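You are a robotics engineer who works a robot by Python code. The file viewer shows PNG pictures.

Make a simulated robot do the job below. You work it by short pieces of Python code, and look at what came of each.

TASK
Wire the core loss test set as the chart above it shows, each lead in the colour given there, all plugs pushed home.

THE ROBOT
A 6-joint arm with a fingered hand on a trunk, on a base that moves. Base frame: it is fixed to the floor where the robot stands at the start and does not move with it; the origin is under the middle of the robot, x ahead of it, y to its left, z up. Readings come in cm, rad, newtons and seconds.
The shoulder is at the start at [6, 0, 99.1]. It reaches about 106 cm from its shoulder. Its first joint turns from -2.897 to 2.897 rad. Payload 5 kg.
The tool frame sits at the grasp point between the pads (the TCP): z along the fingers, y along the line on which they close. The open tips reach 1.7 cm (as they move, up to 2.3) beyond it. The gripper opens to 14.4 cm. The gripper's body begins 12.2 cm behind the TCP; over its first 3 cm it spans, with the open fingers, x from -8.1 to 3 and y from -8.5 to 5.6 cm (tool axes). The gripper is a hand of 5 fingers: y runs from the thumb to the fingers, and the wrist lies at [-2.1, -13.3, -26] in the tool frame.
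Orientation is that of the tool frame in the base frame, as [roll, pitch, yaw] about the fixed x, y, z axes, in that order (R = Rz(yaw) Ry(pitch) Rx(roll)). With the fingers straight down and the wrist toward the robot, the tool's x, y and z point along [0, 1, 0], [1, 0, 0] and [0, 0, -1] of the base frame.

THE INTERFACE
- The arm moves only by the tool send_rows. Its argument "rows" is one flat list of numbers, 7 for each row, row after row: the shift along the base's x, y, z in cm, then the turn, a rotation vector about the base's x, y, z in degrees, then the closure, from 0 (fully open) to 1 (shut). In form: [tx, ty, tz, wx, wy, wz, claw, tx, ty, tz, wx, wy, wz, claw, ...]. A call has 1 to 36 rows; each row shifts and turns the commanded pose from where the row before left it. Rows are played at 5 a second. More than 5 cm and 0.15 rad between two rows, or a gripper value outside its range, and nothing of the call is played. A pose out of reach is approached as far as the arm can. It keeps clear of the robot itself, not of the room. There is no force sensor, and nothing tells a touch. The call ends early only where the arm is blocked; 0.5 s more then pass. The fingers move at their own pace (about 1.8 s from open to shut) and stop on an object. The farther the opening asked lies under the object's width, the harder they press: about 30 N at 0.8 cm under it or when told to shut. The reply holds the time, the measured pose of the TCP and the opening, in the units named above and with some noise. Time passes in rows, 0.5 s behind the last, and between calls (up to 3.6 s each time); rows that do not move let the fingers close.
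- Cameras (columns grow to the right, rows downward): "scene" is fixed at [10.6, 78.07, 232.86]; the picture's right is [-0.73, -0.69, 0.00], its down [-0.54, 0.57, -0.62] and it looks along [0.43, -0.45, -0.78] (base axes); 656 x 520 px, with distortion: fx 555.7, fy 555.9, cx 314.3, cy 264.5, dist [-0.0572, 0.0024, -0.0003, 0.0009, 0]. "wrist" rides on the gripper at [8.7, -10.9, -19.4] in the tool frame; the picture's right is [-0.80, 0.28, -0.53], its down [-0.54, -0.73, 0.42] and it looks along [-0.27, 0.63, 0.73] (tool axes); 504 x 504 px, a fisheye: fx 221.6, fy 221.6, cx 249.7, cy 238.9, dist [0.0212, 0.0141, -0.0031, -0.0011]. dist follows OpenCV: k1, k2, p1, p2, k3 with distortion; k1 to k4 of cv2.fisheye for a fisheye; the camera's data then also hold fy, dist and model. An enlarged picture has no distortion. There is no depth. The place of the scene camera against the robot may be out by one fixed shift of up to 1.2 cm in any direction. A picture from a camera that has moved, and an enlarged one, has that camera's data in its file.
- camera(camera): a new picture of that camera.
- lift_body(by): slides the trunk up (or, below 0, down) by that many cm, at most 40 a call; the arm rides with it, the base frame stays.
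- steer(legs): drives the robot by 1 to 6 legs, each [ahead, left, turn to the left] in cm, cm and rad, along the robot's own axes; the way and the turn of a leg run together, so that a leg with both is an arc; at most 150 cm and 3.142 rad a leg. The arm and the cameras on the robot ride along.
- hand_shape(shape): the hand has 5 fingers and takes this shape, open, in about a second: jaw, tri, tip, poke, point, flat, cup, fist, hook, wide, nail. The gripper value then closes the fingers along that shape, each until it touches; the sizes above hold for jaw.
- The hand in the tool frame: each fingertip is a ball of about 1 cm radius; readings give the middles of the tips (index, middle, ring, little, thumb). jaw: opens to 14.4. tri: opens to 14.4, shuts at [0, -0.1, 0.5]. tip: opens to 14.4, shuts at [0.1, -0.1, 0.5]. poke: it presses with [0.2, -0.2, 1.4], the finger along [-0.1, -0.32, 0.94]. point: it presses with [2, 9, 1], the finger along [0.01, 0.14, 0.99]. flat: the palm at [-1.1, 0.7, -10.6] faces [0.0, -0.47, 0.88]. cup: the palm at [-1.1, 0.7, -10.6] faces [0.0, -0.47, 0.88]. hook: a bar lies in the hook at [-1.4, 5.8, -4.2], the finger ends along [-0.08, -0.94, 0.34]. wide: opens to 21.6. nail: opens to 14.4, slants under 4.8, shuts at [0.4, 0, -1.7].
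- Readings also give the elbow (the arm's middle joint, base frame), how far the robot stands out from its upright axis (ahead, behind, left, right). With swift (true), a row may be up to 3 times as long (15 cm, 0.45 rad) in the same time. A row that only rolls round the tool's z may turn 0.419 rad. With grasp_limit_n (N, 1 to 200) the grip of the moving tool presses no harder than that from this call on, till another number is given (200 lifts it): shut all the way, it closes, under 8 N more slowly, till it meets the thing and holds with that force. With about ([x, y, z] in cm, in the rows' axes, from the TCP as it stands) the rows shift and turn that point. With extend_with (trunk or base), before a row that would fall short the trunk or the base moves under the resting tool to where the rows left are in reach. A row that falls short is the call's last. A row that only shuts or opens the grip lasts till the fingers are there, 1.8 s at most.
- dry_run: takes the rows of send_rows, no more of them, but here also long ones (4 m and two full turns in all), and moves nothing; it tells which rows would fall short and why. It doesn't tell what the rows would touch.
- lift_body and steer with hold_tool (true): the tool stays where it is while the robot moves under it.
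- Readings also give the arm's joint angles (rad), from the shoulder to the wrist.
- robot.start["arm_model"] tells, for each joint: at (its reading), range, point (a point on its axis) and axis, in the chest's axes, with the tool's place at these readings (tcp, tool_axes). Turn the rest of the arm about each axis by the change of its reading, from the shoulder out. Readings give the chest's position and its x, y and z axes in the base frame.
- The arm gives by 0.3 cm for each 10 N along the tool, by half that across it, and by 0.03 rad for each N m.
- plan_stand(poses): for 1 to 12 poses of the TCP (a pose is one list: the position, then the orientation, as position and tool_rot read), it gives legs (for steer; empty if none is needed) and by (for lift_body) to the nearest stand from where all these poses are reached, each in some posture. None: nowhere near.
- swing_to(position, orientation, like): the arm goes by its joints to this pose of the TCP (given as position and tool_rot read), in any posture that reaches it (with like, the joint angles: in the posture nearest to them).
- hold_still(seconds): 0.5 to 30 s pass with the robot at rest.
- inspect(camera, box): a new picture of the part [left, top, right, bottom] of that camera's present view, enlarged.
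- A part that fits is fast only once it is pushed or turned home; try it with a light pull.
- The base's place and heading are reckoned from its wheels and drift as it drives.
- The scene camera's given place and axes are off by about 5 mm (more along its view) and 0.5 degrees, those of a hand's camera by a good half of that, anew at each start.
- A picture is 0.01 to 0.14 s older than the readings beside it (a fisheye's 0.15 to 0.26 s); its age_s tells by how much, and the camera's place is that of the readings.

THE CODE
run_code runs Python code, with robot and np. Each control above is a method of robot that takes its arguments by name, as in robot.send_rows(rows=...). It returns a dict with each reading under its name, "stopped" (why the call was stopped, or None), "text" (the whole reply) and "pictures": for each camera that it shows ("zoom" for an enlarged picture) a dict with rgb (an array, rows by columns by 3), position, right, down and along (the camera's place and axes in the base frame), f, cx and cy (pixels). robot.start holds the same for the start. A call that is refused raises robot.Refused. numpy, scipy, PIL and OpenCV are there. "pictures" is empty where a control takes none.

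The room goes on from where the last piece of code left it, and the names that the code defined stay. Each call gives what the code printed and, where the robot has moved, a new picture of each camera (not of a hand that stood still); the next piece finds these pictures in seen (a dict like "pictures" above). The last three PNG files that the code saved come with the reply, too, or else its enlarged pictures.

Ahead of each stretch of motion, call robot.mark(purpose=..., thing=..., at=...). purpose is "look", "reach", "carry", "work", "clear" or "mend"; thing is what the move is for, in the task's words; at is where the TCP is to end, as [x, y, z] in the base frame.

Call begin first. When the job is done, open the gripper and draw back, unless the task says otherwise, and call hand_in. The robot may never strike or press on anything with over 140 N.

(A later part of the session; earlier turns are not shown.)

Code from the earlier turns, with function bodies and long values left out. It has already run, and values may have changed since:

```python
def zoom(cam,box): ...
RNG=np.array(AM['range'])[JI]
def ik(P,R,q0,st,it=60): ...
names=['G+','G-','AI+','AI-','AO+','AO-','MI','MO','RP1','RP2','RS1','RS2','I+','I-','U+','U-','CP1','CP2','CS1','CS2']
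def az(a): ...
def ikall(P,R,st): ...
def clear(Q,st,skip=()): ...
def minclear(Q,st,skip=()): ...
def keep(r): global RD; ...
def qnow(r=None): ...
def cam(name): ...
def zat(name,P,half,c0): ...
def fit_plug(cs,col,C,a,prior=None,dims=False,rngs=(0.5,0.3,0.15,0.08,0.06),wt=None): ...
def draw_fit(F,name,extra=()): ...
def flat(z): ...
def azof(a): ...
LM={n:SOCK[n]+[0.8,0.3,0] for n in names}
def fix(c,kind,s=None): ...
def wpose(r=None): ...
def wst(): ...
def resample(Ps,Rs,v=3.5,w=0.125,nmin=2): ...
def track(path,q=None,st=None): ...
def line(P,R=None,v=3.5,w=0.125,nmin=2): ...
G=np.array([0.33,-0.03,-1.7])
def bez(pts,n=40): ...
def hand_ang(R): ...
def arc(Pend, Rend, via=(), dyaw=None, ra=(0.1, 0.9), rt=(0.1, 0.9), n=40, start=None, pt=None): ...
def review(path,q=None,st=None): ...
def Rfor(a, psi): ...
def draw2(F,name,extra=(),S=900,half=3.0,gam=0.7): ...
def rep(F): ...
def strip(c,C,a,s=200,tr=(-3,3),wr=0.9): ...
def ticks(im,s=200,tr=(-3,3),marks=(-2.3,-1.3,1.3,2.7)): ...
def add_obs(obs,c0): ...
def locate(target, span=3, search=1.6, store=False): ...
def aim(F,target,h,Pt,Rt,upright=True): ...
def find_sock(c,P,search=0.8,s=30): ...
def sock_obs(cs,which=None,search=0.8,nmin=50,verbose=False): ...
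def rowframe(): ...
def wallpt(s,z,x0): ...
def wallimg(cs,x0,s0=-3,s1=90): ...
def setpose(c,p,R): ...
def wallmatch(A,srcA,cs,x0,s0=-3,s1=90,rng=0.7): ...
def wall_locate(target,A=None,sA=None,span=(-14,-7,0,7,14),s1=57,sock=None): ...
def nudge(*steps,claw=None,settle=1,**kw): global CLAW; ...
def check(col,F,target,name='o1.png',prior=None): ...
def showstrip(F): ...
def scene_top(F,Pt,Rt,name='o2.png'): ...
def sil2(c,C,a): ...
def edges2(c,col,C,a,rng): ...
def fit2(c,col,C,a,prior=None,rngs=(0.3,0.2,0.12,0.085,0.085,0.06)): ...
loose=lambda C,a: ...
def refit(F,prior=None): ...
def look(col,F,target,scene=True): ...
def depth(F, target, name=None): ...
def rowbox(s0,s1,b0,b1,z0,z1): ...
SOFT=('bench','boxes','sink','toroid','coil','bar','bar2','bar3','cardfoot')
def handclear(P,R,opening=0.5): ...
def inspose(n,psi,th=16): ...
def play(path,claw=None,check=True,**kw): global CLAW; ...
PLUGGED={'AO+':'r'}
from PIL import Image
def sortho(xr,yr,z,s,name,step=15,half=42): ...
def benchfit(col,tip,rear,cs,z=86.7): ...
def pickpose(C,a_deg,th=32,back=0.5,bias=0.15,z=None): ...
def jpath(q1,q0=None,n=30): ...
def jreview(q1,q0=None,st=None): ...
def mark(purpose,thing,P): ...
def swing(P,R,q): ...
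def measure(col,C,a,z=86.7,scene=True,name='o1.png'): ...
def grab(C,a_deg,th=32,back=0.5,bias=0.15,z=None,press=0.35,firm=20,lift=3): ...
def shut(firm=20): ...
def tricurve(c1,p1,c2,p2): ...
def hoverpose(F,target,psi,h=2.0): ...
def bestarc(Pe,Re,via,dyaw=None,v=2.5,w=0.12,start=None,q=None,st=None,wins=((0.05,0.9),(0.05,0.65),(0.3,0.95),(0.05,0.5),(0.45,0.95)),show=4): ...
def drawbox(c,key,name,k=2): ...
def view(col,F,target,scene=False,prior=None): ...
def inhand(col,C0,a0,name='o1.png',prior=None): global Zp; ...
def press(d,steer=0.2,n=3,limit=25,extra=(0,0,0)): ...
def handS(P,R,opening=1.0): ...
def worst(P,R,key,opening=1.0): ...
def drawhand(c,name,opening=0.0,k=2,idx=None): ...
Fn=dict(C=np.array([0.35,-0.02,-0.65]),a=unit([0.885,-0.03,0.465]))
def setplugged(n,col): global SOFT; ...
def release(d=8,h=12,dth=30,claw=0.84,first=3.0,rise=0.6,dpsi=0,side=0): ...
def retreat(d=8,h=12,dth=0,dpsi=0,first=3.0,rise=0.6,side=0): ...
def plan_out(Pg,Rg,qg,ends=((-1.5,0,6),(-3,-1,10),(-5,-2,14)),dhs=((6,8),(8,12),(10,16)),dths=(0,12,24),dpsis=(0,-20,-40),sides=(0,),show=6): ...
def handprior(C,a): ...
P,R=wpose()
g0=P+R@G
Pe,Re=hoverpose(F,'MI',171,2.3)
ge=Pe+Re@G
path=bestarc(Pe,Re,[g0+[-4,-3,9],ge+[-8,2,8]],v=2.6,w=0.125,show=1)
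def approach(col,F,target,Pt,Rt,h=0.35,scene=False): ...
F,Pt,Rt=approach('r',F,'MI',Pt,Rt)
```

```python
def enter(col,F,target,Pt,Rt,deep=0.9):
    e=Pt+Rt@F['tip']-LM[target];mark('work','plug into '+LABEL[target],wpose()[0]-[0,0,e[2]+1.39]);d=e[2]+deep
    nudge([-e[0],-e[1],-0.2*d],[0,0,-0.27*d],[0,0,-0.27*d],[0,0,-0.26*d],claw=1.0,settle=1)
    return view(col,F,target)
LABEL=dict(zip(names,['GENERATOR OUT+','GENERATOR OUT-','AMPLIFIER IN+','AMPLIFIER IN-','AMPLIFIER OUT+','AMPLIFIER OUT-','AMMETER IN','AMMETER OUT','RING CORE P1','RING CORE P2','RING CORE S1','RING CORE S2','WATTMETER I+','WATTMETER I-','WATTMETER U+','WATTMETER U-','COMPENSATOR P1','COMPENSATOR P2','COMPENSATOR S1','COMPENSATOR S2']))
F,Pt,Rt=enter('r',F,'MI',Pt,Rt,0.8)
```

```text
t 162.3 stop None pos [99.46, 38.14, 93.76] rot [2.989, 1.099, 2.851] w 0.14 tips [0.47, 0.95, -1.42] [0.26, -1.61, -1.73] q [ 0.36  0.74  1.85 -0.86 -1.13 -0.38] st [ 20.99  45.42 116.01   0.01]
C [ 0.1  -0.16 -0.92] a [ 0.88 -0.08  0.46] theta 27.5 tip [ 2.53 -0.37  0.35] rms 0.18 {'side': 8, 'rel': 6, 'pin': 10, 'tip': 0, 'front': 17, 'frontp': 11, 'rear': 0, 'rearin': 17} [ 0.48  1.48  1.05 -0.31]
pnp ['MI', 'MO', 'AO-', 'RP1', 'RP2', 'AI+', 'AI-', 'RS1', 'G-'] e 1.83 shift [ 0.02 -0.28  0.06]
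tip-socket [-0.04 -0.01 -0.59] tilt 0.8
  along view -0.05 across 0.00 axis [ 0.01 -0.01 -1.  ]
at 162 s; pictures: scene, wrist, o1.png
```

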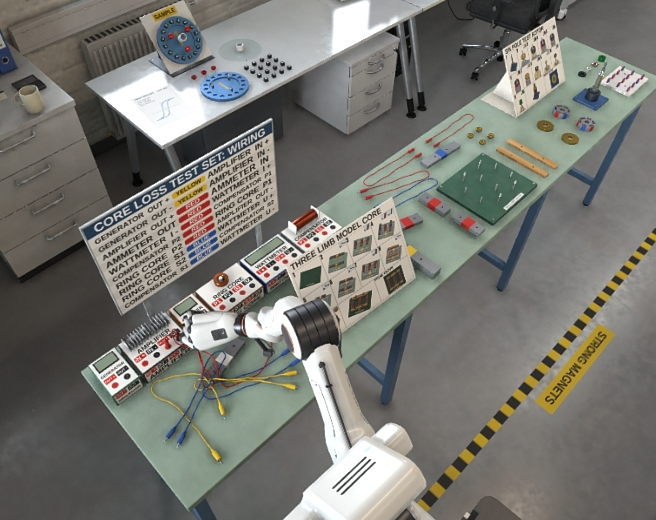

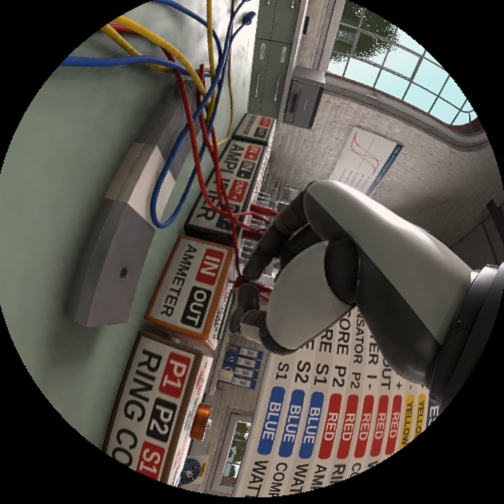

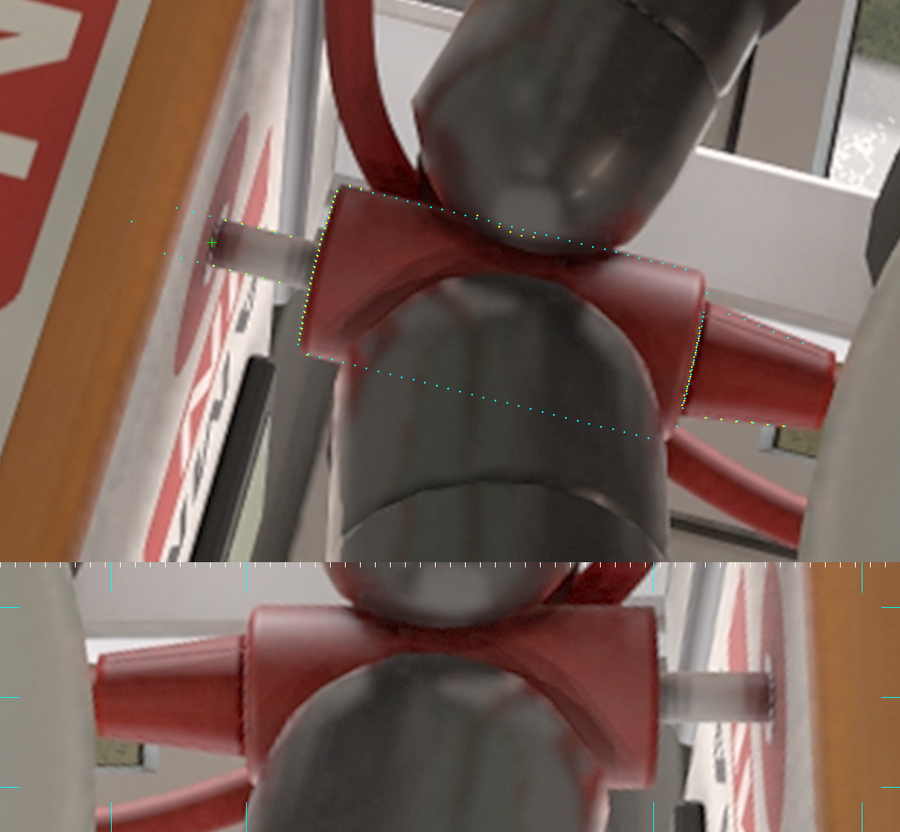

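```python
press(1.2,0.15,n=4)
F,Pt,Rt=view('r',F,'MI',prior=loose)
```

```text
t 163.6 stop None pos [99.6, 37.95, 92.96] rot [2.986, 1.104, 2.85] w 0.08 tips [0.47, 0.95, -1.42] [0.15, -1.33, -1.72] q [ 0.36  0.77  1.84 -0.85 -1.14 -0.39] st [ 20.96  45.44 116.01   0.01]
C [-0.1  -0.06 -0.87] a [ 0.88 -0.06  0.46] theta 27.8 tip [ 2.33 -0.24  0.4 ] rms 0.33 {'side': 9, 'rel': 6, 'pin': 0, 'tip': 0, 'front': 14, 'frontp': 11, 'rear': 0, 'rearin': 18} [-8.46 -0.   -2.13  0.06]
pnp ['RP1', 'RP2', 'RS1'] e 0.14 shift [-0.01 -0.18 -0.  ]
tip-socket [ 0.23 -0.02 -1.29] tilt 1.3
  along view 0.21 across -0.09 axis [ 0.02  0.   -1.  ]
at 164 s; pictures: scene, wrist, o1.png
```

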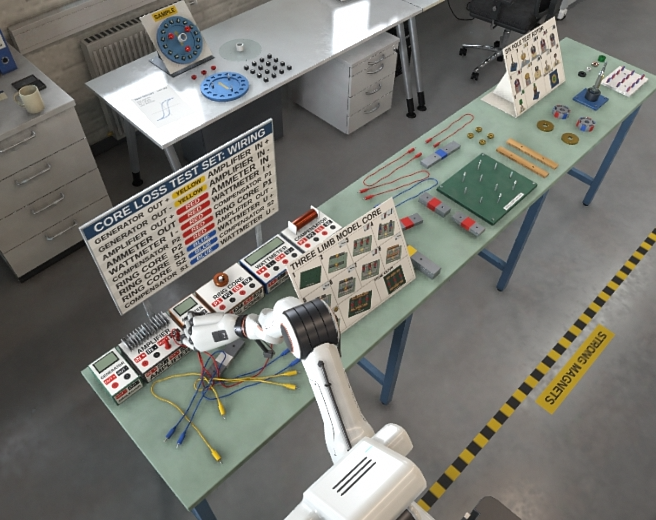

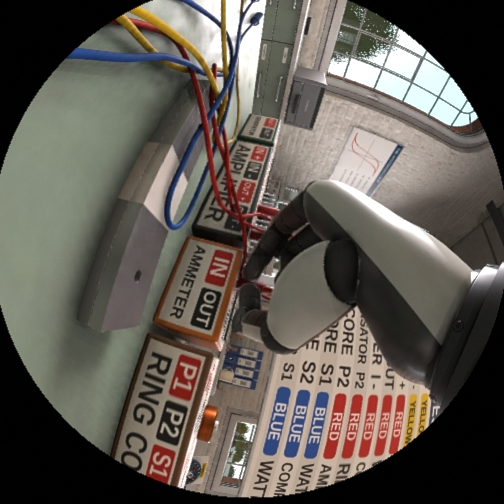

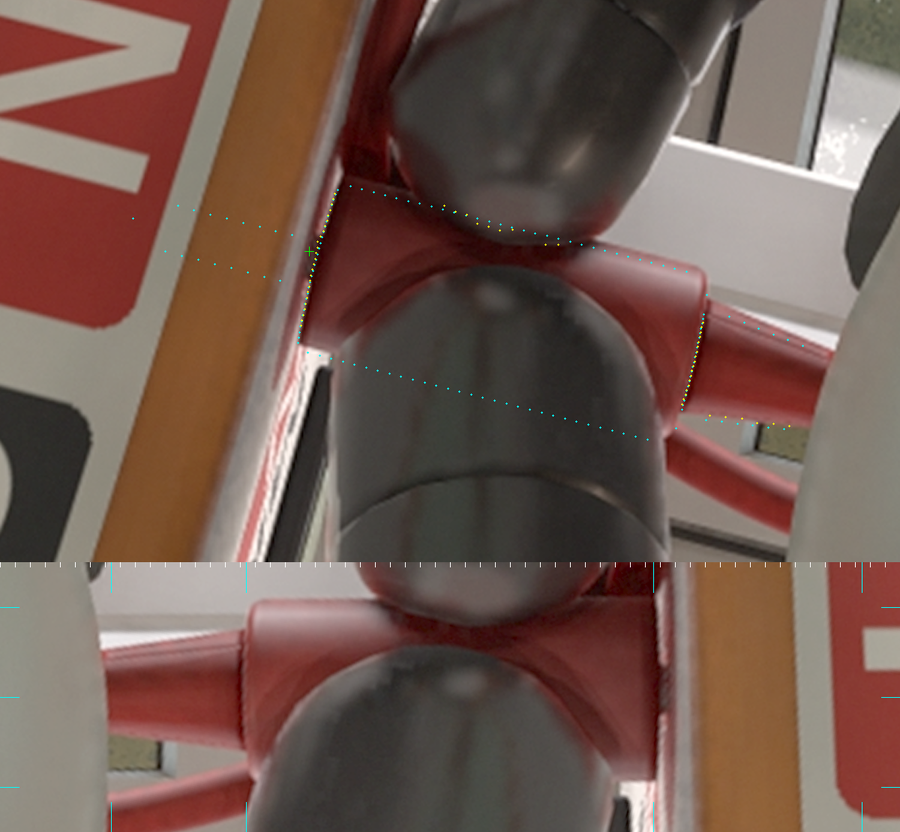

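```python
def gapview(name='o1.png',box=(222,250,262,300),S=1000):
    z=zoom('wrist',box);Image.fromarray((255*(z['rgb']/255.)**0.7).astype(np.uint8)).rotate(104,Image.BICUBIC).resize((S,S),Image.BICUBIC).save(name);return z
gapview('o1.png',(215,255,265,305));gapview('o2.png',(180,210,320,350));
```

```text
at 164 s; pictures: o1.png, o2.png
```

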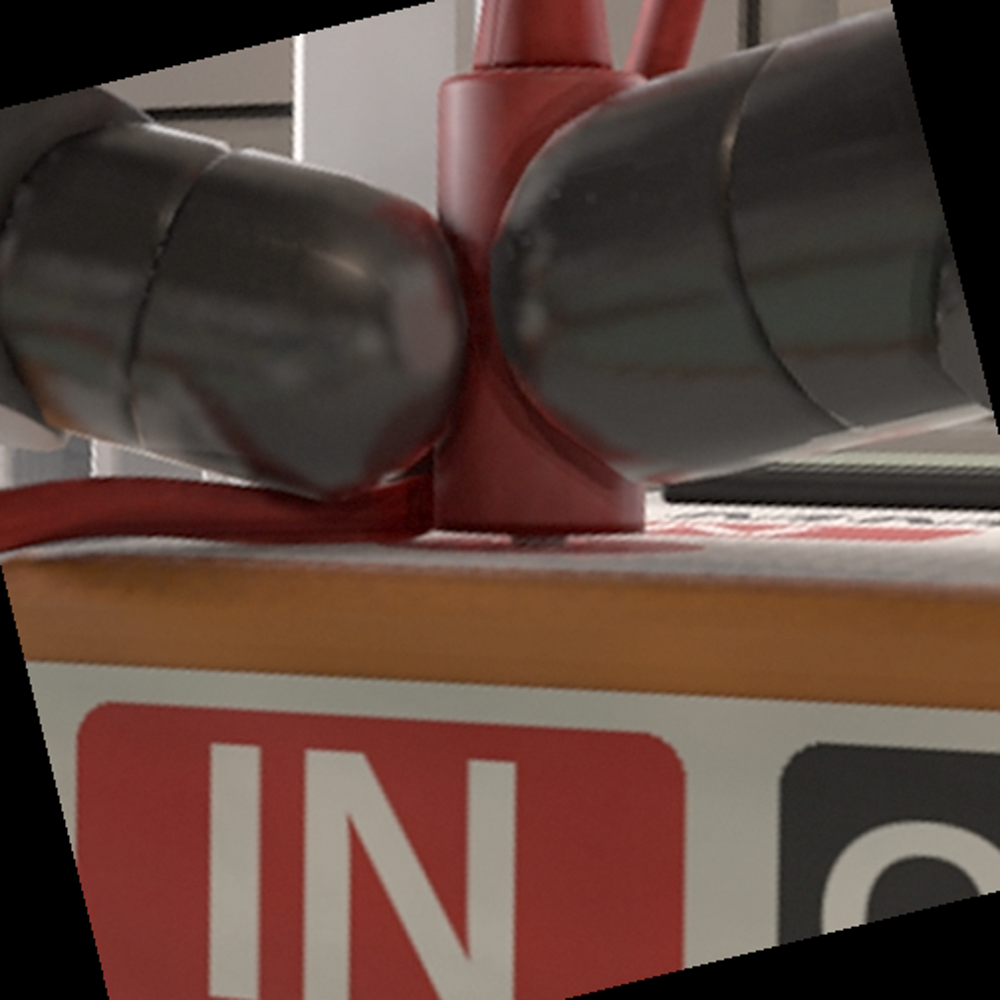

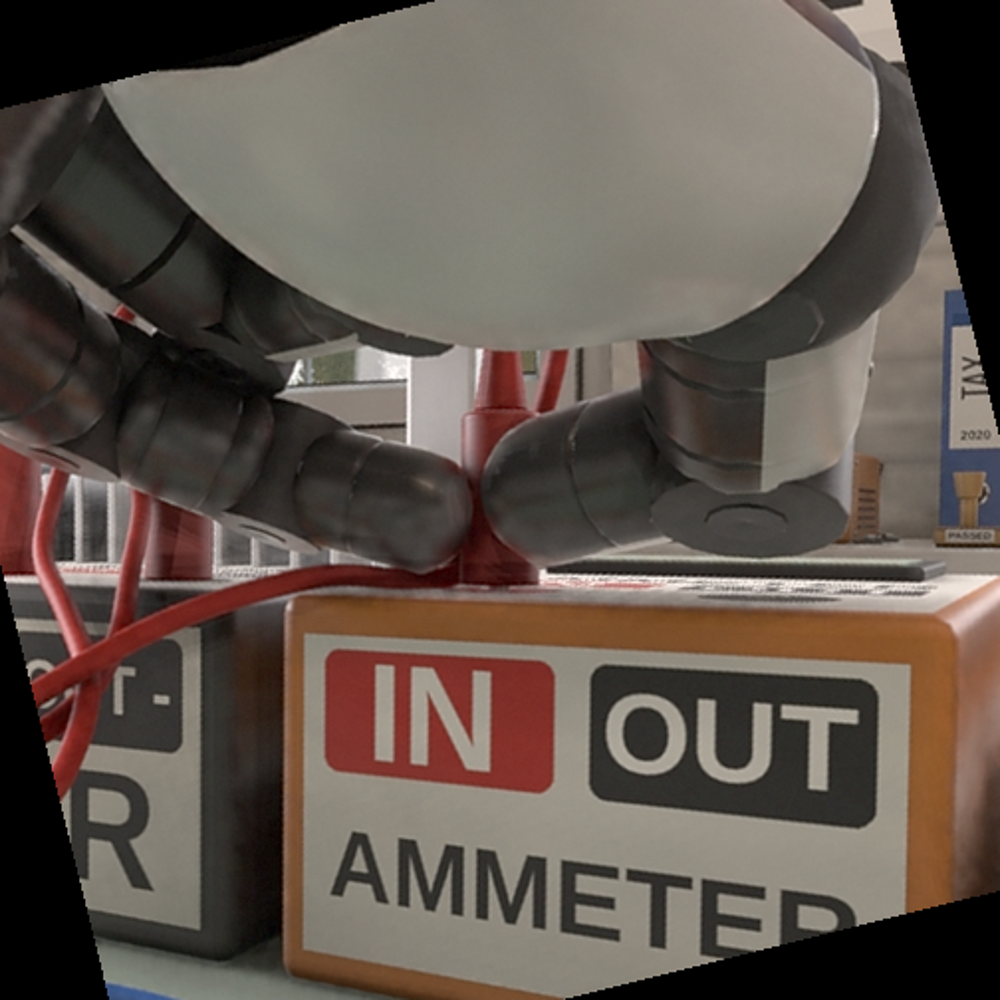

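```python
press(0.45,0.05,n=2,limit=30)
gapview('o1.png',(215,255,265,305),800);
```

```text
t 164.5 stop None pos [99.61, 38.0, 92.97] rot [2.984, 1.106, 2.846] w 0.03 tips [0.48, 1.17, -1.54] [0.15, -1.33, -1.72] q [ 0.37  0.77  1.83 -0.85 -1.15 -0.4 ] st [ 20.87  45.48 115.97   0.01]
at 165 s; pictures: scene, wrist, o1.png
```

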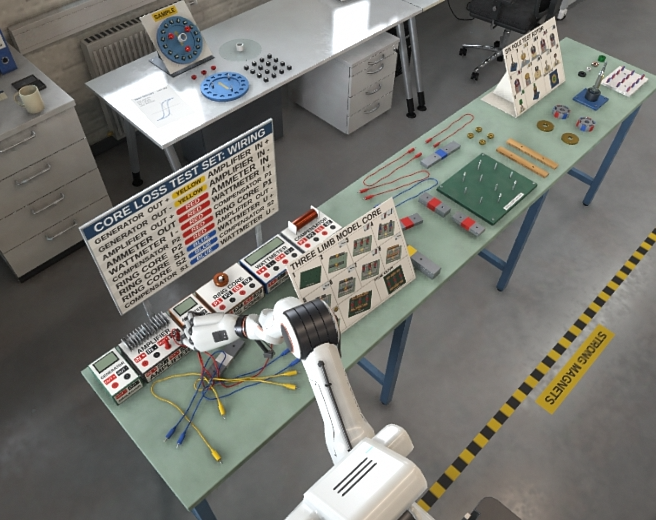

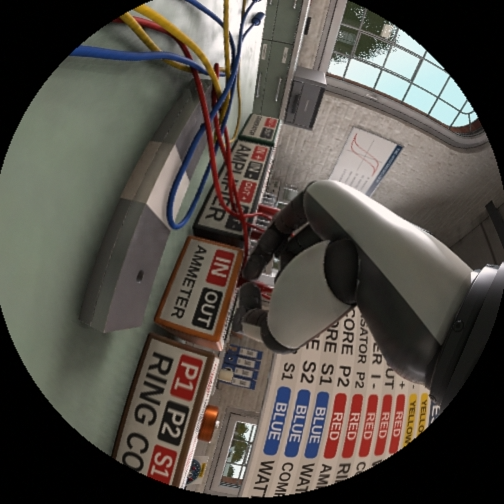

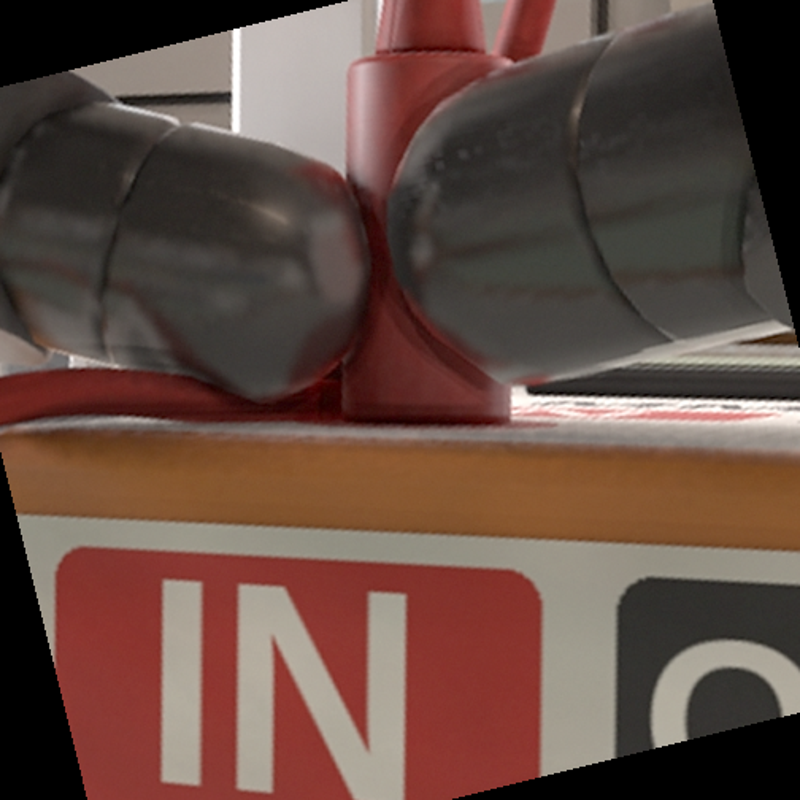

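```python
def tug(up,side=0.15):
    P,R=wpose();nudge([*(R[:,1]*[1,1,0]*side+[0,0,up*0.55])],[0,0,up*0.45],claw=1.0,settle=1);gapview('o1.png',(215,255,265,305),700)
tug(1.15)
sortho((56,104),(8,72),86.5,18,'o2.png');
```

```text
t 165.2 stop None pos [99.53, 38.04, 93.02] rot [2.991, 1.097, 2.854] w 0.03 tips [0.44, 1.01, -1.41] [0.15, -1.33, -1.72] q [ 0.36  0.76  1.84 -0.85 -1.14 -0.39] st [ 21.06  45.38 116.03   0.01]
at 165 s; pictures: scene, wrist, o1.png, o2.png
```

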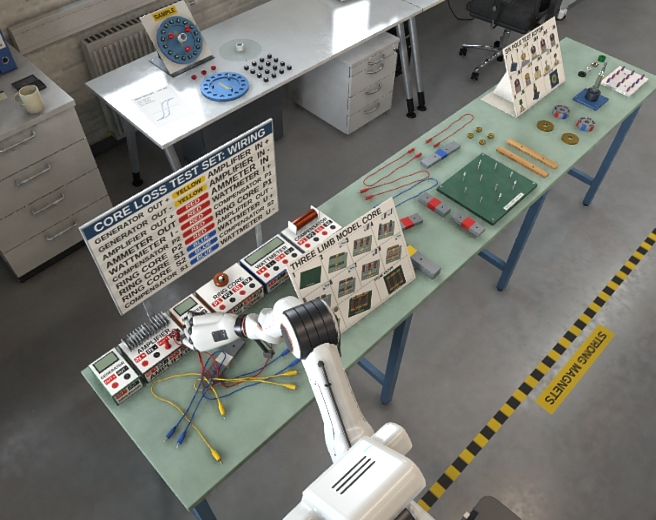

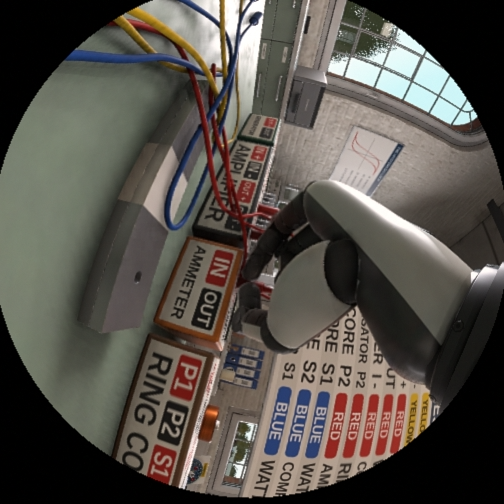

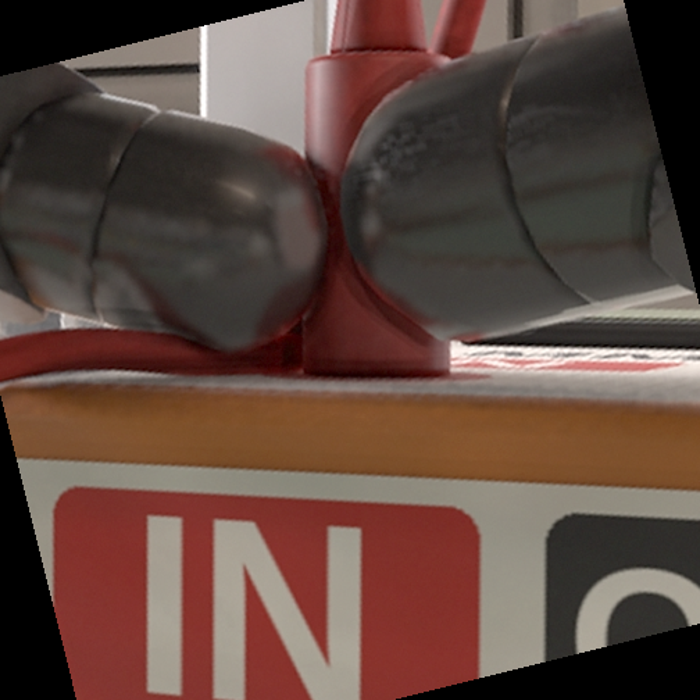

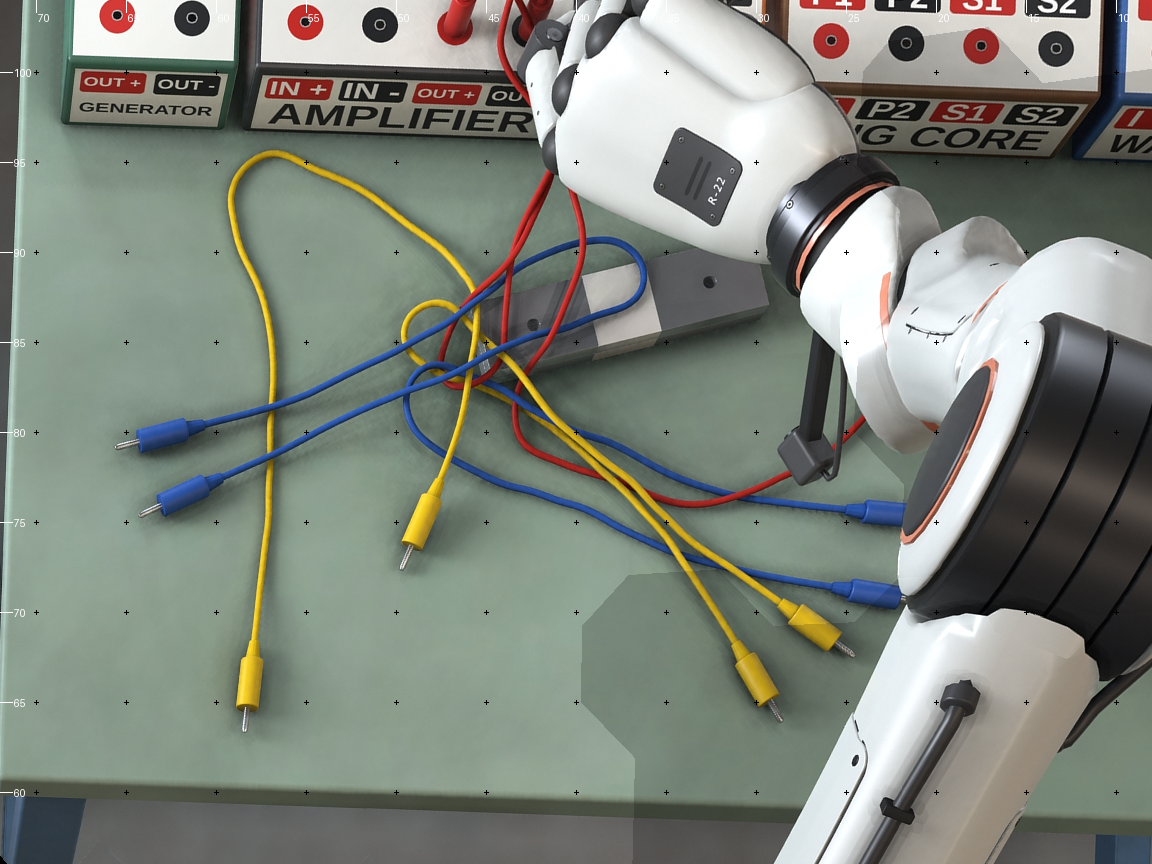

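```python
setplugged('MI','r')
STS={'L':[21,45.5,116,0.008],'M':[21,-8,116,0],'R':[21,-55,116,0]}
def inspose2(n,psi,F=Fn):
    return hoverpose(F,n,psi,-1.39)
TAB={}
for n in names:
    if n in PLUGGED: continue
    out=[]
    for psi in range(50,271,10):
        P,R=inspose2(n,psi);o,pl=handclear(P,R,0.6)
        m=min(v for k,v in o.items() if not(k[0]=='p' and k[1:] in names) and k!='boxes')
        if m<0.8 or o['boxes']<0.1: continue
        need=[k for k,v in pl.items() if v<0.25 and k!=n]
        if any(k in PLUGGED for k in need): continue
        ok=''
        for s,st in STS.items():
            cs_=[minclear(q[None],st,SOFT)[1] for q in ikall(P,R,st) if abs(q[4])>0.3]
            if cs_ and max(cs_)>2.0: ok+='%s%.0f'%(s,min(9,max(cs_)))
        if ok: out.append('%d[%s]%s'%(psi,','.join(need),ok))
    print(n,' '.join(out))
```

```text
G+ 90[]L9 100[]L9 110[]L9 120[]L9 130[]L9 140[]L9 150[]L9 160[]L9 170[G-]L9 180[G-]L9 190[G-]L9 200[G-]L9 210[G-]L9 220[G-,AI+]L9 230[AI+]L8
G- 80[G+]L9 90[G+]L9 100[G+]L9 110[G+]L9 120[G+]L9 130[G+]L9 140[G+]L9 150[G+]L9 160[G+]L9 170[G+,AI+]L9 180[AI+]L9 190[AI+]L9 200[AI+]L9M9 210[AI+]L9 220[AI+,AI-]L9 230[AI-]L8
AI+ 80[]L8 90[]L9 100[]L9 110[G+]L9 120[G+,G-]L9 130[G-]L9 140[G-]L9 150[G-]L9 160[G-]L9M9 170[AI-]L9M9 180[AI-]L9 190[AI-]L9
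AI- 110[G-,AI+]L9 120[G-,AI+]L9 130[AI+]L9 140[AI+]L9 150[AI+]L9M9 160[AI+]L9M9
MO 
RP1 80[]L6 90[]L7 100[]L8 130[MO]L9M9 140[MO]L9M9 150[MO]L6M6 160[MO]L2
RP2 80[RP1]L6 90[RP1]L7 100[RP1]L8M8 110[MO,RP1]L9M9 120[MO,RP1]L9M9 130[RP1]L9M9 140[RP1]L6M6 150[RP1]L3M3
RS1 110[RP1,RP2]L9M9 120[RP1,RP2]L9M9 130[RP1,RP2]L6M7 140[RP1,RP2]L4M3
RS2 50[RP2]L3 110[RP2,RS1]L9M9 120[RP2,RS1]L6M6 130[RP2,RS1]L3M3
I+ 50[RS1]L3 60[MO,RS1]L4 70[RS1]L5 80[]L6M6 90[]L7M7 100[]L7M7 110[RS1]L4M4
I- 50[RS2]L3 60[RP1,RS2]L4 70[RS2]L5M4 80[I+]L6M5 90[I+]L6M5 100[I+]L3M3
U+ 60[RP1,RP2]L4 70[]L5 80[I-]L6 90[I-]L2
U- 60[RP2,RS1,I+]L4 70[]L5 80[U+]L3
CP1 220[CP2,CS1]R2 230[CS1]R5
CP2 210[CS1,CS2]R4 220[CS1,CS2]R6 230[CS2]R8
CS1 200[CS2]R3 210[CS2]M2R7 220[CS2]R9 230[]R9
CS2 190[]M3R4 200[]M4R7 210[]M5R8 220[]M5R9 230[]R9 240[]R9 250[]R9
at 165 s; pictures: none, as the robot has not moved
```

```python
def Fth(th,back=0.0):
    t=np.radians(th);a=np.array([np.cos(t),0,np.sin(t)]);n=np.array([-np.sin(t),0,np.cos(t)]);C=np.array([0.42,-0.05,-1.63])+0.82*n+(0.35+back)*a;return dict(C=C,a=a,tip=C+2.746*a)
print(Fth(27))
def plugclear(P,R,n,opening=0.3,top=3.62):
    S,r=handS(P,R,opening);d=S-LM[n];h=np.linalg.norm(d[:,:2],axis=1)
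    c=np.minimum(np.hypot(np.maximum(h-0.6,0),np.maximum(d[:,2]-2.71,0)),np.hypot(np.maximum(h-0.3,0),np.maximum(d[:,2]-top,0)))-r;return c.min(),int(c.argmin())
for th,back in ((27,0),(27,0.4),(33,0.4),(45,0.4)):
    out=[]
    for psi in list(range(65,126,10))+[180,185,190]:
        P,R=hoverpose(Fth(th,back),'MO',psi,-1.39);o,_=handclear(P,R);c=plugclear(P,R,'MI');c2=plugclear(P,R,'AO-')
        out.append('%d: %.1f(%d) %.1f sink %.1f box %.1f|'%(psi,*c,c2[0],o['sink'],o['boxes']))
    print(th,back,*out)
for th in (27,35,45):
  for psi in (185,190,200,215,230):
    P,R=hoverpose(Fth(th),'MO',psi,-1.39);best=(-9,)
    for y in (0,45,70,90):
        for z in (100,118):
            st=[22,y,z,0]
            for q in ikall(P,R,st):
                c=minclear(q[None],st,SOFT)
                if c[1]>best[0]: best=(c[1],c[0],y,z,q)
    print(th,psi,best)
```

```text
{'C': array([ 0.36, -0.05, -0.74]), 'a': array([0.89, 0.  , 0.45]), 'tip': array([ 2.81, -0.05,  0.51])}
27 0 65: 0.8(13) -0.1 sink 2.2 box 0.6| 75: 0.4(13) 0.8 sink 1.5 box 0.7| 85: 0.1(13) 1.1 sink 1.5 box 0.7| 95: 0.0(13) 1.0 sink 2.2 box 0.7| 105: 0.1(13) 0.4 sink 2.4 box 0.7| 115: 0.2(1) -0.2 sink 2.6 box 0.7| 125: -0.5(1) 0.5 sink 3.3 box 0.7| 180: 0.3(1) 4.4 sink 8.4 box 0.7| 185: 0.6(1) 5.0 sink 8.8 box 0.7| 190: 0.9(1) 5.6 sink 9.1 box 0.7|
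27 0.4 65: 1.1(13) 0.3 sink 2.5 box 1.0| 75: 0.7(13) 1.1 sink 1.8 box 1.1| 85: 0.5(13) 1.4 sink 1.8 box 1.1| 95: 0.4(13) 1.4 sink 2.4 box 1.1| 105: 0.4(13) 0.7 sink 2.5 box 1.1| 115: 0.2(1) 0.2 sink 2.7 box 1.1| 125: -0.5(1) 0.8 sink 3.3 box 1.1| 180: 0.3(1) 4.4 sink 8.4 box 1.1| 185: 0.6(1) 5.0 sink 8.8 box 1.1| 190: 0.9(1) 5.6 sink 9.1 box 1.1|
33 0.4 65: 1.1(6) 1.1 sink 3.3 box 1.1| 75: 1.0(13) 1.9 sink 2.6 box 1.1| 85: 0.8(13) 2.4 sink 2.6 box 1.1| 95: 0.7(13) 2.3 sink 2.8 box 1.1| 105: 0.7(13) 1.5 sink 2.7 box 1.1| 115: 0.2(1) 1.0 sink 2.8 box 1.1| 125: -0.4(1) 1.3 sink 3.4 box 1.1| 180: 0.2(1) 4.4 sink 8.4 box 1.1| 185: 0.5(1) 5.0 sink 8.7 box 1.1| 190: 0.9(1) 5.6 sink 9.1 box 1.1|
45 0.4 65: 1.1(6) 2.9 sink 4.8 box 1.1| 75: 1.4(6) 3.5 sink 4.3 box 1.1| 85: 1.5(13) 4.3 sink 4.1 box 1.1| 95: 1.4(13) 3.9 sink 3.7 box 1.1| 105: 1.0(1) 3.1 sink 3.2 box 1.1| 115: 0.4(1) 2.6 sink 3.2 box 1.1| 125: -0.2(1) 2.4 sink 3.6 box 1.1| 180: 0.1(1) 4.3 sink 8.3 box 1.1| 185: 0.4(1) 4.8 sink 8.6 box 1.1| 190: 0.7(1) 5.3 sink 8.9 box 1.1|
27 185 (-1.9, 'card', 45, 100, array([ 0.48,  0.54,  1.67, -1.34, -1.32,  0.12]))
27 190 (-3.6, 'card', 0, 100, array([-0.32,  0.49,  1.76,  1.8 ,  0.66,  2.59]))
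27 200 (-4.2, 'card', 0, 118, array([-0.25,  0.87,  1.65, -0.88, -0.97, -0.41]))
27 215 (-3.8, 'card', 0, 100, array([-0.17,  0.66,  1.47, -1.36, -1.2 ,  0.18]))
27 230 (-1.4, 'card', 0, 118, array([-0.13,  1.11,  1.15, -1.36, -1.47,  0.09]))
35 185 (-1.6, 'card', 45, 100, array([0.46, 0.55, 1.58, 0.91, 1.3 , 2.76]))
35 190 (-3.0, 'card', 45, 100, array([0.47, 0.6 , 1.5 , 0.82, 1.41, 2.72]))
35 200 (-4.0, 'card', 45, 118, array([ 0.49,  0.98,  1.33, -1.5 , -1.5 ,  0.15]))
35 215 (-2.1, 'card', 0, 118, array([-0.19,  0.96,  1.38, -1.37, -1.13,  0.08]))
35 230 (0.2, 'card', 0, 118, array([-0.15,  1.11,  1.08, -1.5 , -1.45,  0.29]))
45 185 (-1.1, 'card', 0, 118, array([-0.33,  0.79,  1.6 , -1.16, -0.56,  0.03]))
45 190 (-2.2, 'card', 0, 118, array([-0.31,  0.81,  1.56, -1.28, -0.64,  0.12]))
45 200 (-1.7, 'card', 45, 100, array([ 0.45,  0.74,  1.19, -1.64, -1.69,  0.73]))
45 215 (0.6, 'card', 0, 118, array([-0.21,  0.97,  1.26, -1.6 , -1.13,  0.41]))
45 230 (2.1, 'card', 0, 118, array([-0.18,  1.14,  0.94, -1.66, -1.48,  0.57]))
at 165 s; pictures: none, as the robot has not moved
```

```python
S0=fix(cam('scene'),'scene')
zs=fix(zat('scene',np.array([86,44,88.]),25,S0),'scene');Image.fromarray(zs['rgb']).resize((1312,1042),Image.BICUBIC).save('o1.png')
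z=zoom('wrist',[140,20,280,240]);Image.fromarray(z['rgb']).rotate(104,Image.BICUBIC).resize((1100,1100),Image.BICUBIC).save('o2.png')
for n,nb in (('CP2',['CS2','CS1','CP1']),('U-',['CP1','CP2','U+']),('CP1',['CS2','CS1','CP2','U-']),('CS1',['CS2','CP2'])):
  for psi in (225,230,235,240,245):
    P,R=hoverpose(Fth(28,0.3),n,psi,-1.39);o,_=handclear(P,R,0.6);cs_=[minclear(q[None],[22,-60,116,0],SOFT) for q in ikall(P,R,[22,-60,116,0])]
    print(n,psi,{k:round(float(v),1) for k,v in o.items() if v<3},{m:round(float(plugclear(P,R,m,0.6)[0]),1) for m in nb},cs_)
```

```text
CP2 225 {'boxes': 1.0, 'coil': 1.4} {'CS2': -0.4, 'CS1': 0.2, 'CP1': 2.3} [('card', 7.0), ('card', 7.0)]
CP2 230 {'boxes': 1.0, 'coil': 1.0} {'CS2': 0.0, 'CS1': 0.5, 'CP1': 2.5} [('card', 8.1), ('card', 8.1)]
CP2 235 {'boxes': 1.0, 'coil': 0.7} {'CS2': 0.6, 'CS1': 0.7, 'CP1': 2.6} [('card', 9.0), ('card', 9.0)]
CP2 240 {'boxes': 1.0, 'coil': 0.3} {'CS2': 1.0, 'CS1': 0.9, 'CP1': 2.8} [('card', 9.4), ('card', 9.4)]
CP2 245 {'boxes': 1.0, 'coil': 0.0} {'CS2': 1.1, 'CS1': 1.0, 'CP1': 3.0} [('card', 9.7), ('card', 9.7)]
U- 225 {'boxes': 1.0, 'coil': 1.9} {'CP1': 0.3, 'CP2': 0.3, 'U+': 2.3} [('card', 0.0), ('card', 0.0)]
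U- 230 {'boxes': 1.0, 'coil': 1.7} {'CP1': 0.8, 'CP2': 0.7, 'U+': 2.5} [('card', 0.6), ('card', 0.6)]
U- 235 {'boxes': 1.0, 'coil': 1.6} {'CP1': 1.3, 'CP2': 0.3, 'U+': 2.6} [('card', 1.2), ('card', 1.2)]
U- 240 {'boxes': 1.0, 'coil': 1.1} {'CP1': 1.7, 'CP2': 0.2, 'U+': 2.8} []
U- 245 {'boxes': 1.0, 'coil': 0.8} {'CP1': 2.1, 'CP2': 0.3, 'U+': 3.0} []
CP1 225 {'boxes': 1.0, 'coil': 1.4} {'CS2': 1.7, 'CS1': -0.4, 'CP2': 0.2, 'U-': 4.2} [('card', 3.9), ('card', 3.9)]
CP1 230 {'boxes': 1.0, 'coil': 1.0} {'CS2': 1.1, 'CS1': 0.0, 'CP2': 0.5, 'U-': 4.4} [('card', 5.2), ('card', 5.2)]
CP1 235 {'boxes': 1.0, 'coil': 0.7} {'CS2': 0.7, 'CS1': 0.6, 'CP2': 0.7, 'U-': 4.5} [('card', 5.9), ('card', 5.9)]
CP1 240 {'boxes': 1.0, 'coil': 0.3} {'CS2': 0.5, 'CS1': 1.0, 'CP2': 0.9, 'U-': 4.7} [('card', 6.3), ('card', 6.3)]
CP1 245 {'boxes': 1.0, 'coil': 0.0} {'CS2': 0.7, 'CS1': 1.1, 'CP2': 1.0, 'U-': 4.9} []
CS1 225 {'boxes': 1.0, 'coil': 1.4} {'CS2': 0.2, 'CP2': 2.3} [('card', 10.3), ('card', 10.3)]
CS1 230 {'boxes': 1.0, 'coil': 1.0} {'CS2': 0.5, 'CP2': 2.5} [('card', 11.2), ('card', 11.2)]
CS1 235 {'boxes': 1.0, 'coil': 0.7} {'CS2': 0.7, 'CP2': 2.6} [('card', 12.0), ('card', 12.0)]
CS1 240 {'boxes': 1.0, 'coil': 0.3} {'CS2': 0.9, 'CP2': 2.8} [('card', 12.3), ('card', 12.3)]
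CS1 245 {'boxes': 1.0, 'coil': 0.0} {'CS2': 1.0, 'CP2': 3.0} [('card', 12.7), ('card', 12.7)]
at 165 s; pictures: o1.png, o2.png
```

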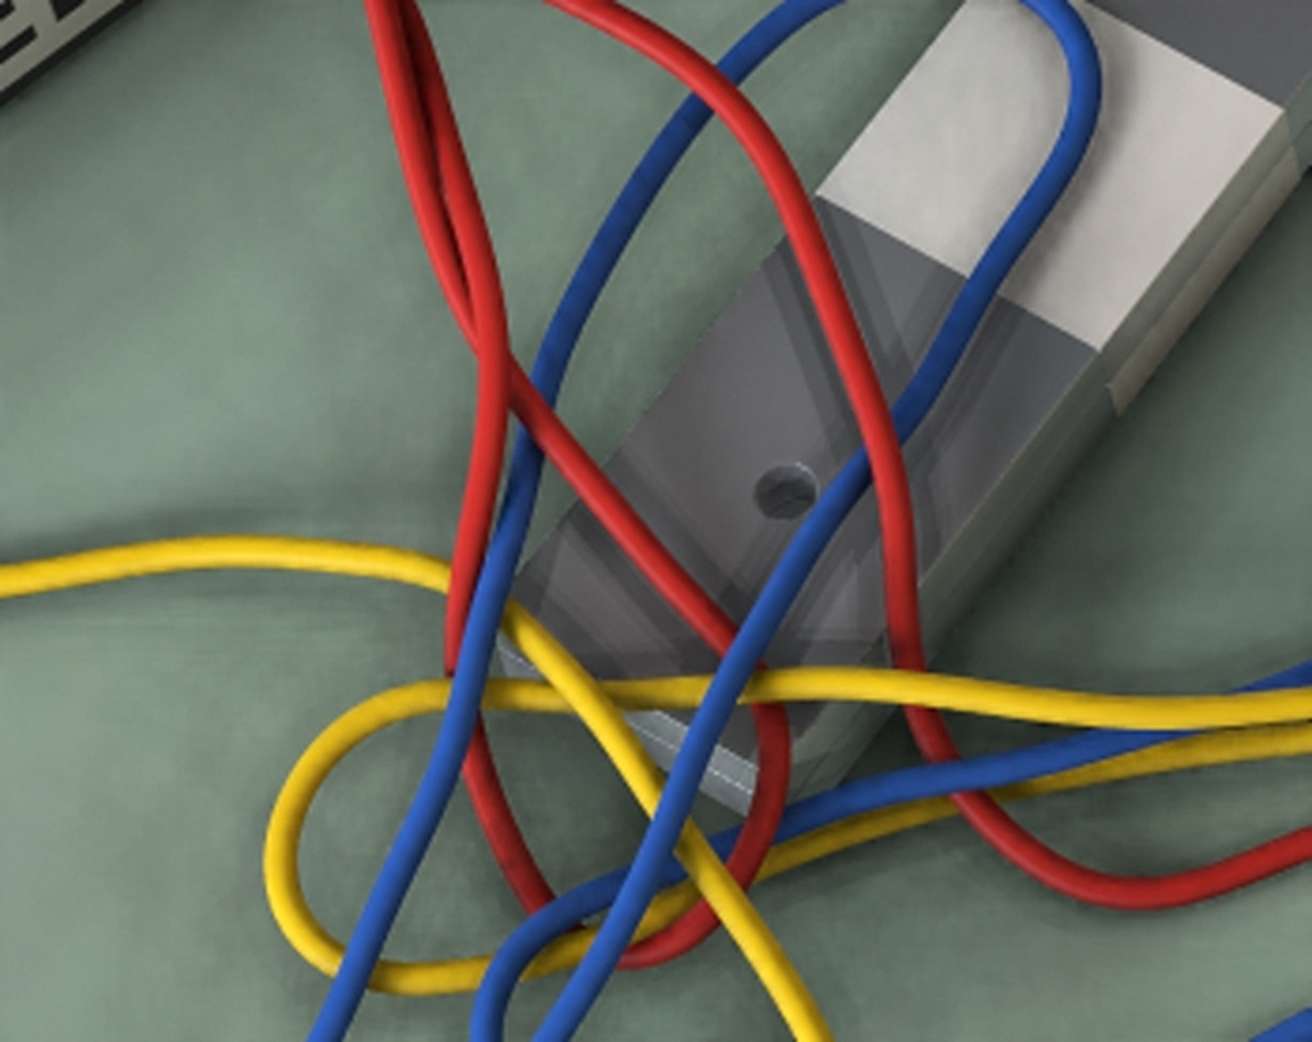

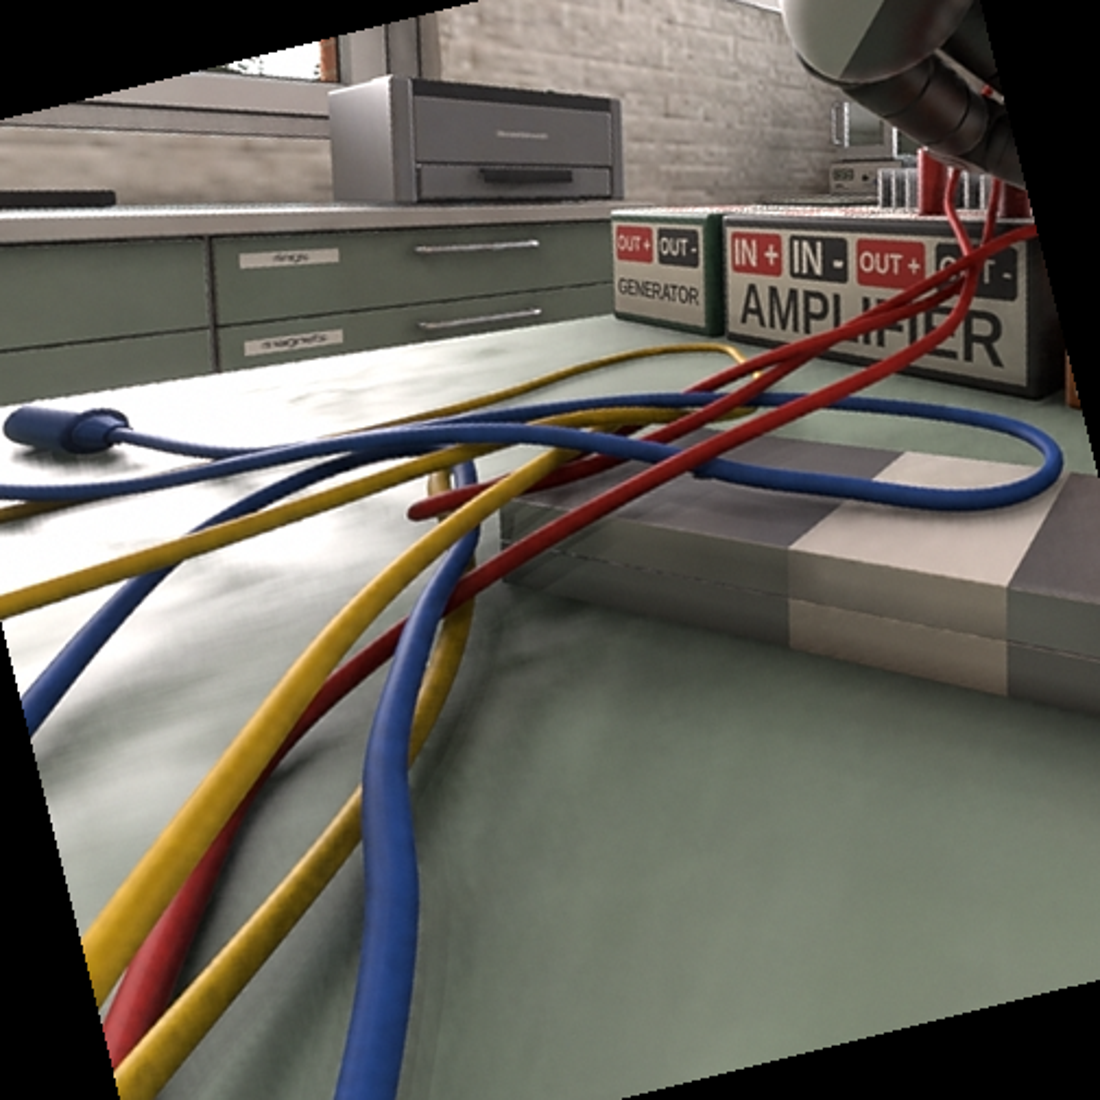

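```python
def sfit(col,C,a_deg,name='o1.png',z=86.7):
    S0=fix(cam('scene'),'scene');C=np.array([C[0],C[1],z or 86.7]);zs=fix(zat('scene',C,27,S0),'scene')
    F=fit_plug([zs],col,C,az(a_deg),flat(z));print(col,F['C'],'az %.1f'%azof(F['a']),F['n'],F['rms']);draw_fit(F,name);return F
Fb=sfit('b',(76.5,61.9),114)
Pg,Rg=pickpose(Fb['C'],azof(Fb['a']),32,0.6)
print(ikall(Pg,Rg,wst()))
q=qnow();path,Ppre,q1=plan_out(Pg,Rg,[0.1,0.6,2.0,-1.6,-0.9,2.0],dths=(0,15,30),dpsis=(0,-20))
P,R=wpose();rp=retreat(5,5);q0=track(rp)[0][-1]
path2=bestarc(Pg+[0,0,5],Rg,[rp[-1][0]+[-6,2,8],Pg+[0,-3,16]],start=rp[-1],q=q0,v=3.5,w=0.135)
```

```text
b [76.38 61.85 86.7 ] az 114.8 [68] [0.68]
[array([ 0.08,  0.62,  2.11, -1.32, -0.84,  1.61]), array([ 0.08,  0.61,  2.11,  1.38,  0.84, -1.98])]
3.92 5.3 6 8 0 0 0 (-1.5, 0, 6) 0.0 {}
3.92 6.0 6 8 15 0 0 (-1.5, 0, 6) 0.0 {}
3.84 5.6 6 8 0 -20 0 (-1.5, 0, 6) 0.0 {}
3.76 5.8 6 8 15 -20 0 (-1.5, 0, 6) 0.0 {}
3.76 6.1 8 12 0 0 0 (-1.5, 0, 6) 0.0 {}
3.76 6.1 8 12 0 -20 0 (-1.5, 0, 6) 0.0 {}
8.3 (0.3, 0.95) (0.05, 0.9) 20 11.1 7.3 0.28 0.83 0.43
8.16 (0.45, 0.95) (0.05, 0.9) 21 11.1 7.3 0.27 0.84 0.43
8.07 (0.45, 0.95) (0.3, 0.95) 22 11.1 7.3 0.27 0.65 0.26
8.02 (0.05, 0.9) (0.05, 0.9) 19 11.1 7.4 0.33 0.52 0.39
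ok True 20 / 20 qend [ 0.08  0.49  2.13 -1.44 -0.85  1.76] min|q5| 0.83 maxstep [0.03 0.08 0.07 0.21 0.1  0.28] lim 0.43 {'boxes': 6.9, 'bench': 5.2, 'pAO+': 7.1, 'pAO-': 5.4, 'pMI': 4.9}
at 165 s; pictures: o1.png
```

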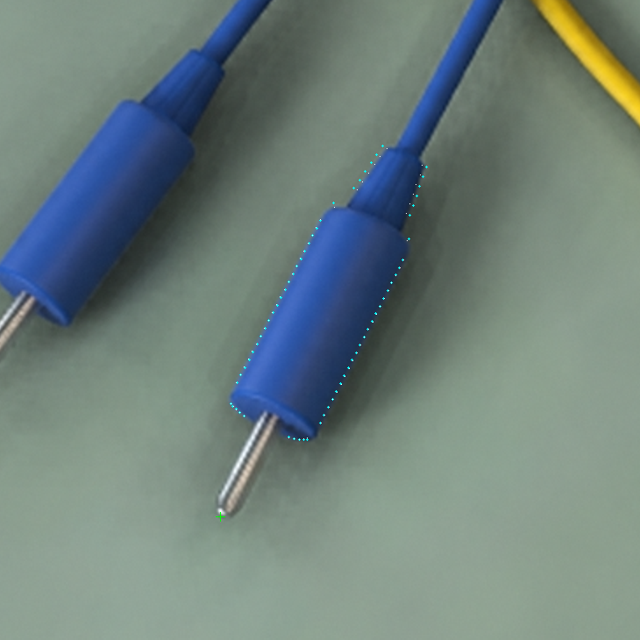

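```python
def backoff(d=4.0,h=3.5,n=10):
    P,R=wpose();psi=hand_ang(R)[0];return list(bez([P,P+0.65*d*az(psi)+[0,0,0.4*h],P+d*az(psi)+[0,0,h]],n)),[R]*n
def bestarc(Pe,Re,via,dyaw=None,v=2.5,w=0.12,start=None,q=None,st=None,wins=((0.05,0.9),(0.05,0.65),(0.3,0.95),(0.05,0.5),(0.45,0.95)),show=2,pre=None,post=None):
    st=st or wst();out=[]
    if pre: start=(pre[0][-1],pre[1][-1])
    for ra in wins:
        for rt in wins:
            Ps,Rs=arc(Pe,Re,via,dyaw,ra,rt,start=start)
            if pre: Ps=pre[0][:-1]+Ps;Rs=pre[1][:-1]+Rs
            if post: Ps=Ps+post[0][1:];Rs=Rs+post[1][1:]
            path=resample(Ps,Rs,v,w);Q,ok=track(path,q,st)
            if not ok: continue
            c=clear(Q,st);hard=min(x.min() for k,x in c.items() if k not in SOFT);soft=min(x[3:-3].min() for k,x in c.items() if k in SOFT)
            dq=np.abs(np.diff(Q,axis=0)).max();m5=np.abs(Q[:,4]).min();lim=min((Q-RNG[:,0]).min(),(RNG[:,1]-Q).min())
            sc=min(hard,7)+min(soft,3)*1.5-0.15*len(path)-8*max(0,dq-0.25)-20*max(0,0.35-m5)-20*max(0,0.12-lim)
            out.append((sc,ra,rt,len(path),round(hard,1),round(soft,1),round(dq,2),round(m5,2),round(lim,2),path))
    out.sort(key=lambda x:-x[0])
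    for o in out[:show]: print(round(o[0],2),*o[1:-1])
    if not out: print('no path');return None
    review(out[0][-1],q,st);return out[0][-1]
def letgo(n,claw=0.845):
    mark('clear','plug in '+LABEL[n],backoff()[0][-1]);nudge([0,0,0],claw=claw,settle=0)
def go(path,thing,Pg,split=3,claw=None,**kw):
    # one flowing path; the mark changes from clear to reach where the hand is free of the plug
    mark('reach',thing,Pg);play(path+[path[-1]],claw,**kw)
letgo('MI')
pre=backoff();path=bestarc(Pg+[0,-1,4.5],Rg,[pre[0][-1]+[-5,1,9],Pg+[0,-3,16]],pre=pre,v=3.3,w=0.13)
go(path,'blue lead plug',Pg)
Fb=measure('b',Fb['C'],Fb['a'],z=None)
```

```text
t 166.5 stop None pos [99.37, 38.03, 93.08] rot [2.988, 1.098, 2.851] w 2.37 tips [0.45, 2.22, -1.57] [0.32, -2.26, -1.75] q [ 0.36  0.76  1.84 -0.85 -1.14 -0.39] st [ 21.    45.42 115.99   0.01]
6.26 (0.3, 0.95) (0.05, 0.9) 23 5.2 5.7 0.24 0.85 0.44
6.11 (0.45, 0.95) (0.05, 0.9) 24 5.2 5.7 0.25 0.86 0.44
ok True 23 / 23 qend [ 0.11  0.5   2.13 -1.45 -0.86  1.75] min|q5| 0.85 maxstep [0.03 0.1  0.07 0.18 0.1  0.24] lim 0.44 {'card': 5.2, 'boxes': 0.9, 'bench': 4.7, 'bar': 6.7, 'sink': 7.2, 'pAO+': 3.6, 'pAO-': 1.1, 'pMI': 0.2}
t 171.7 stop None pos [76.39, 60.87, 90.51] rot [-3.141, -0.561, 2.008] w 2.36 tips [0.45, 2.22, -1.57] [0.34, -2.2, -1.76] q [ 0.1   0.5   2.12 -1.45 -0.87  1.76] st [ 20.96  45.53 116.05   0.01]
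  err [0.15 0.08 0.16] [2. 2. 4.] rows 24
b C [76.19 61.92 87.07] a [-0.43  0.9   0.06] az 115.7 [26, 66] [0.85, 0.5]
at 172 s; pictures: scene, wrist, o1.png
```

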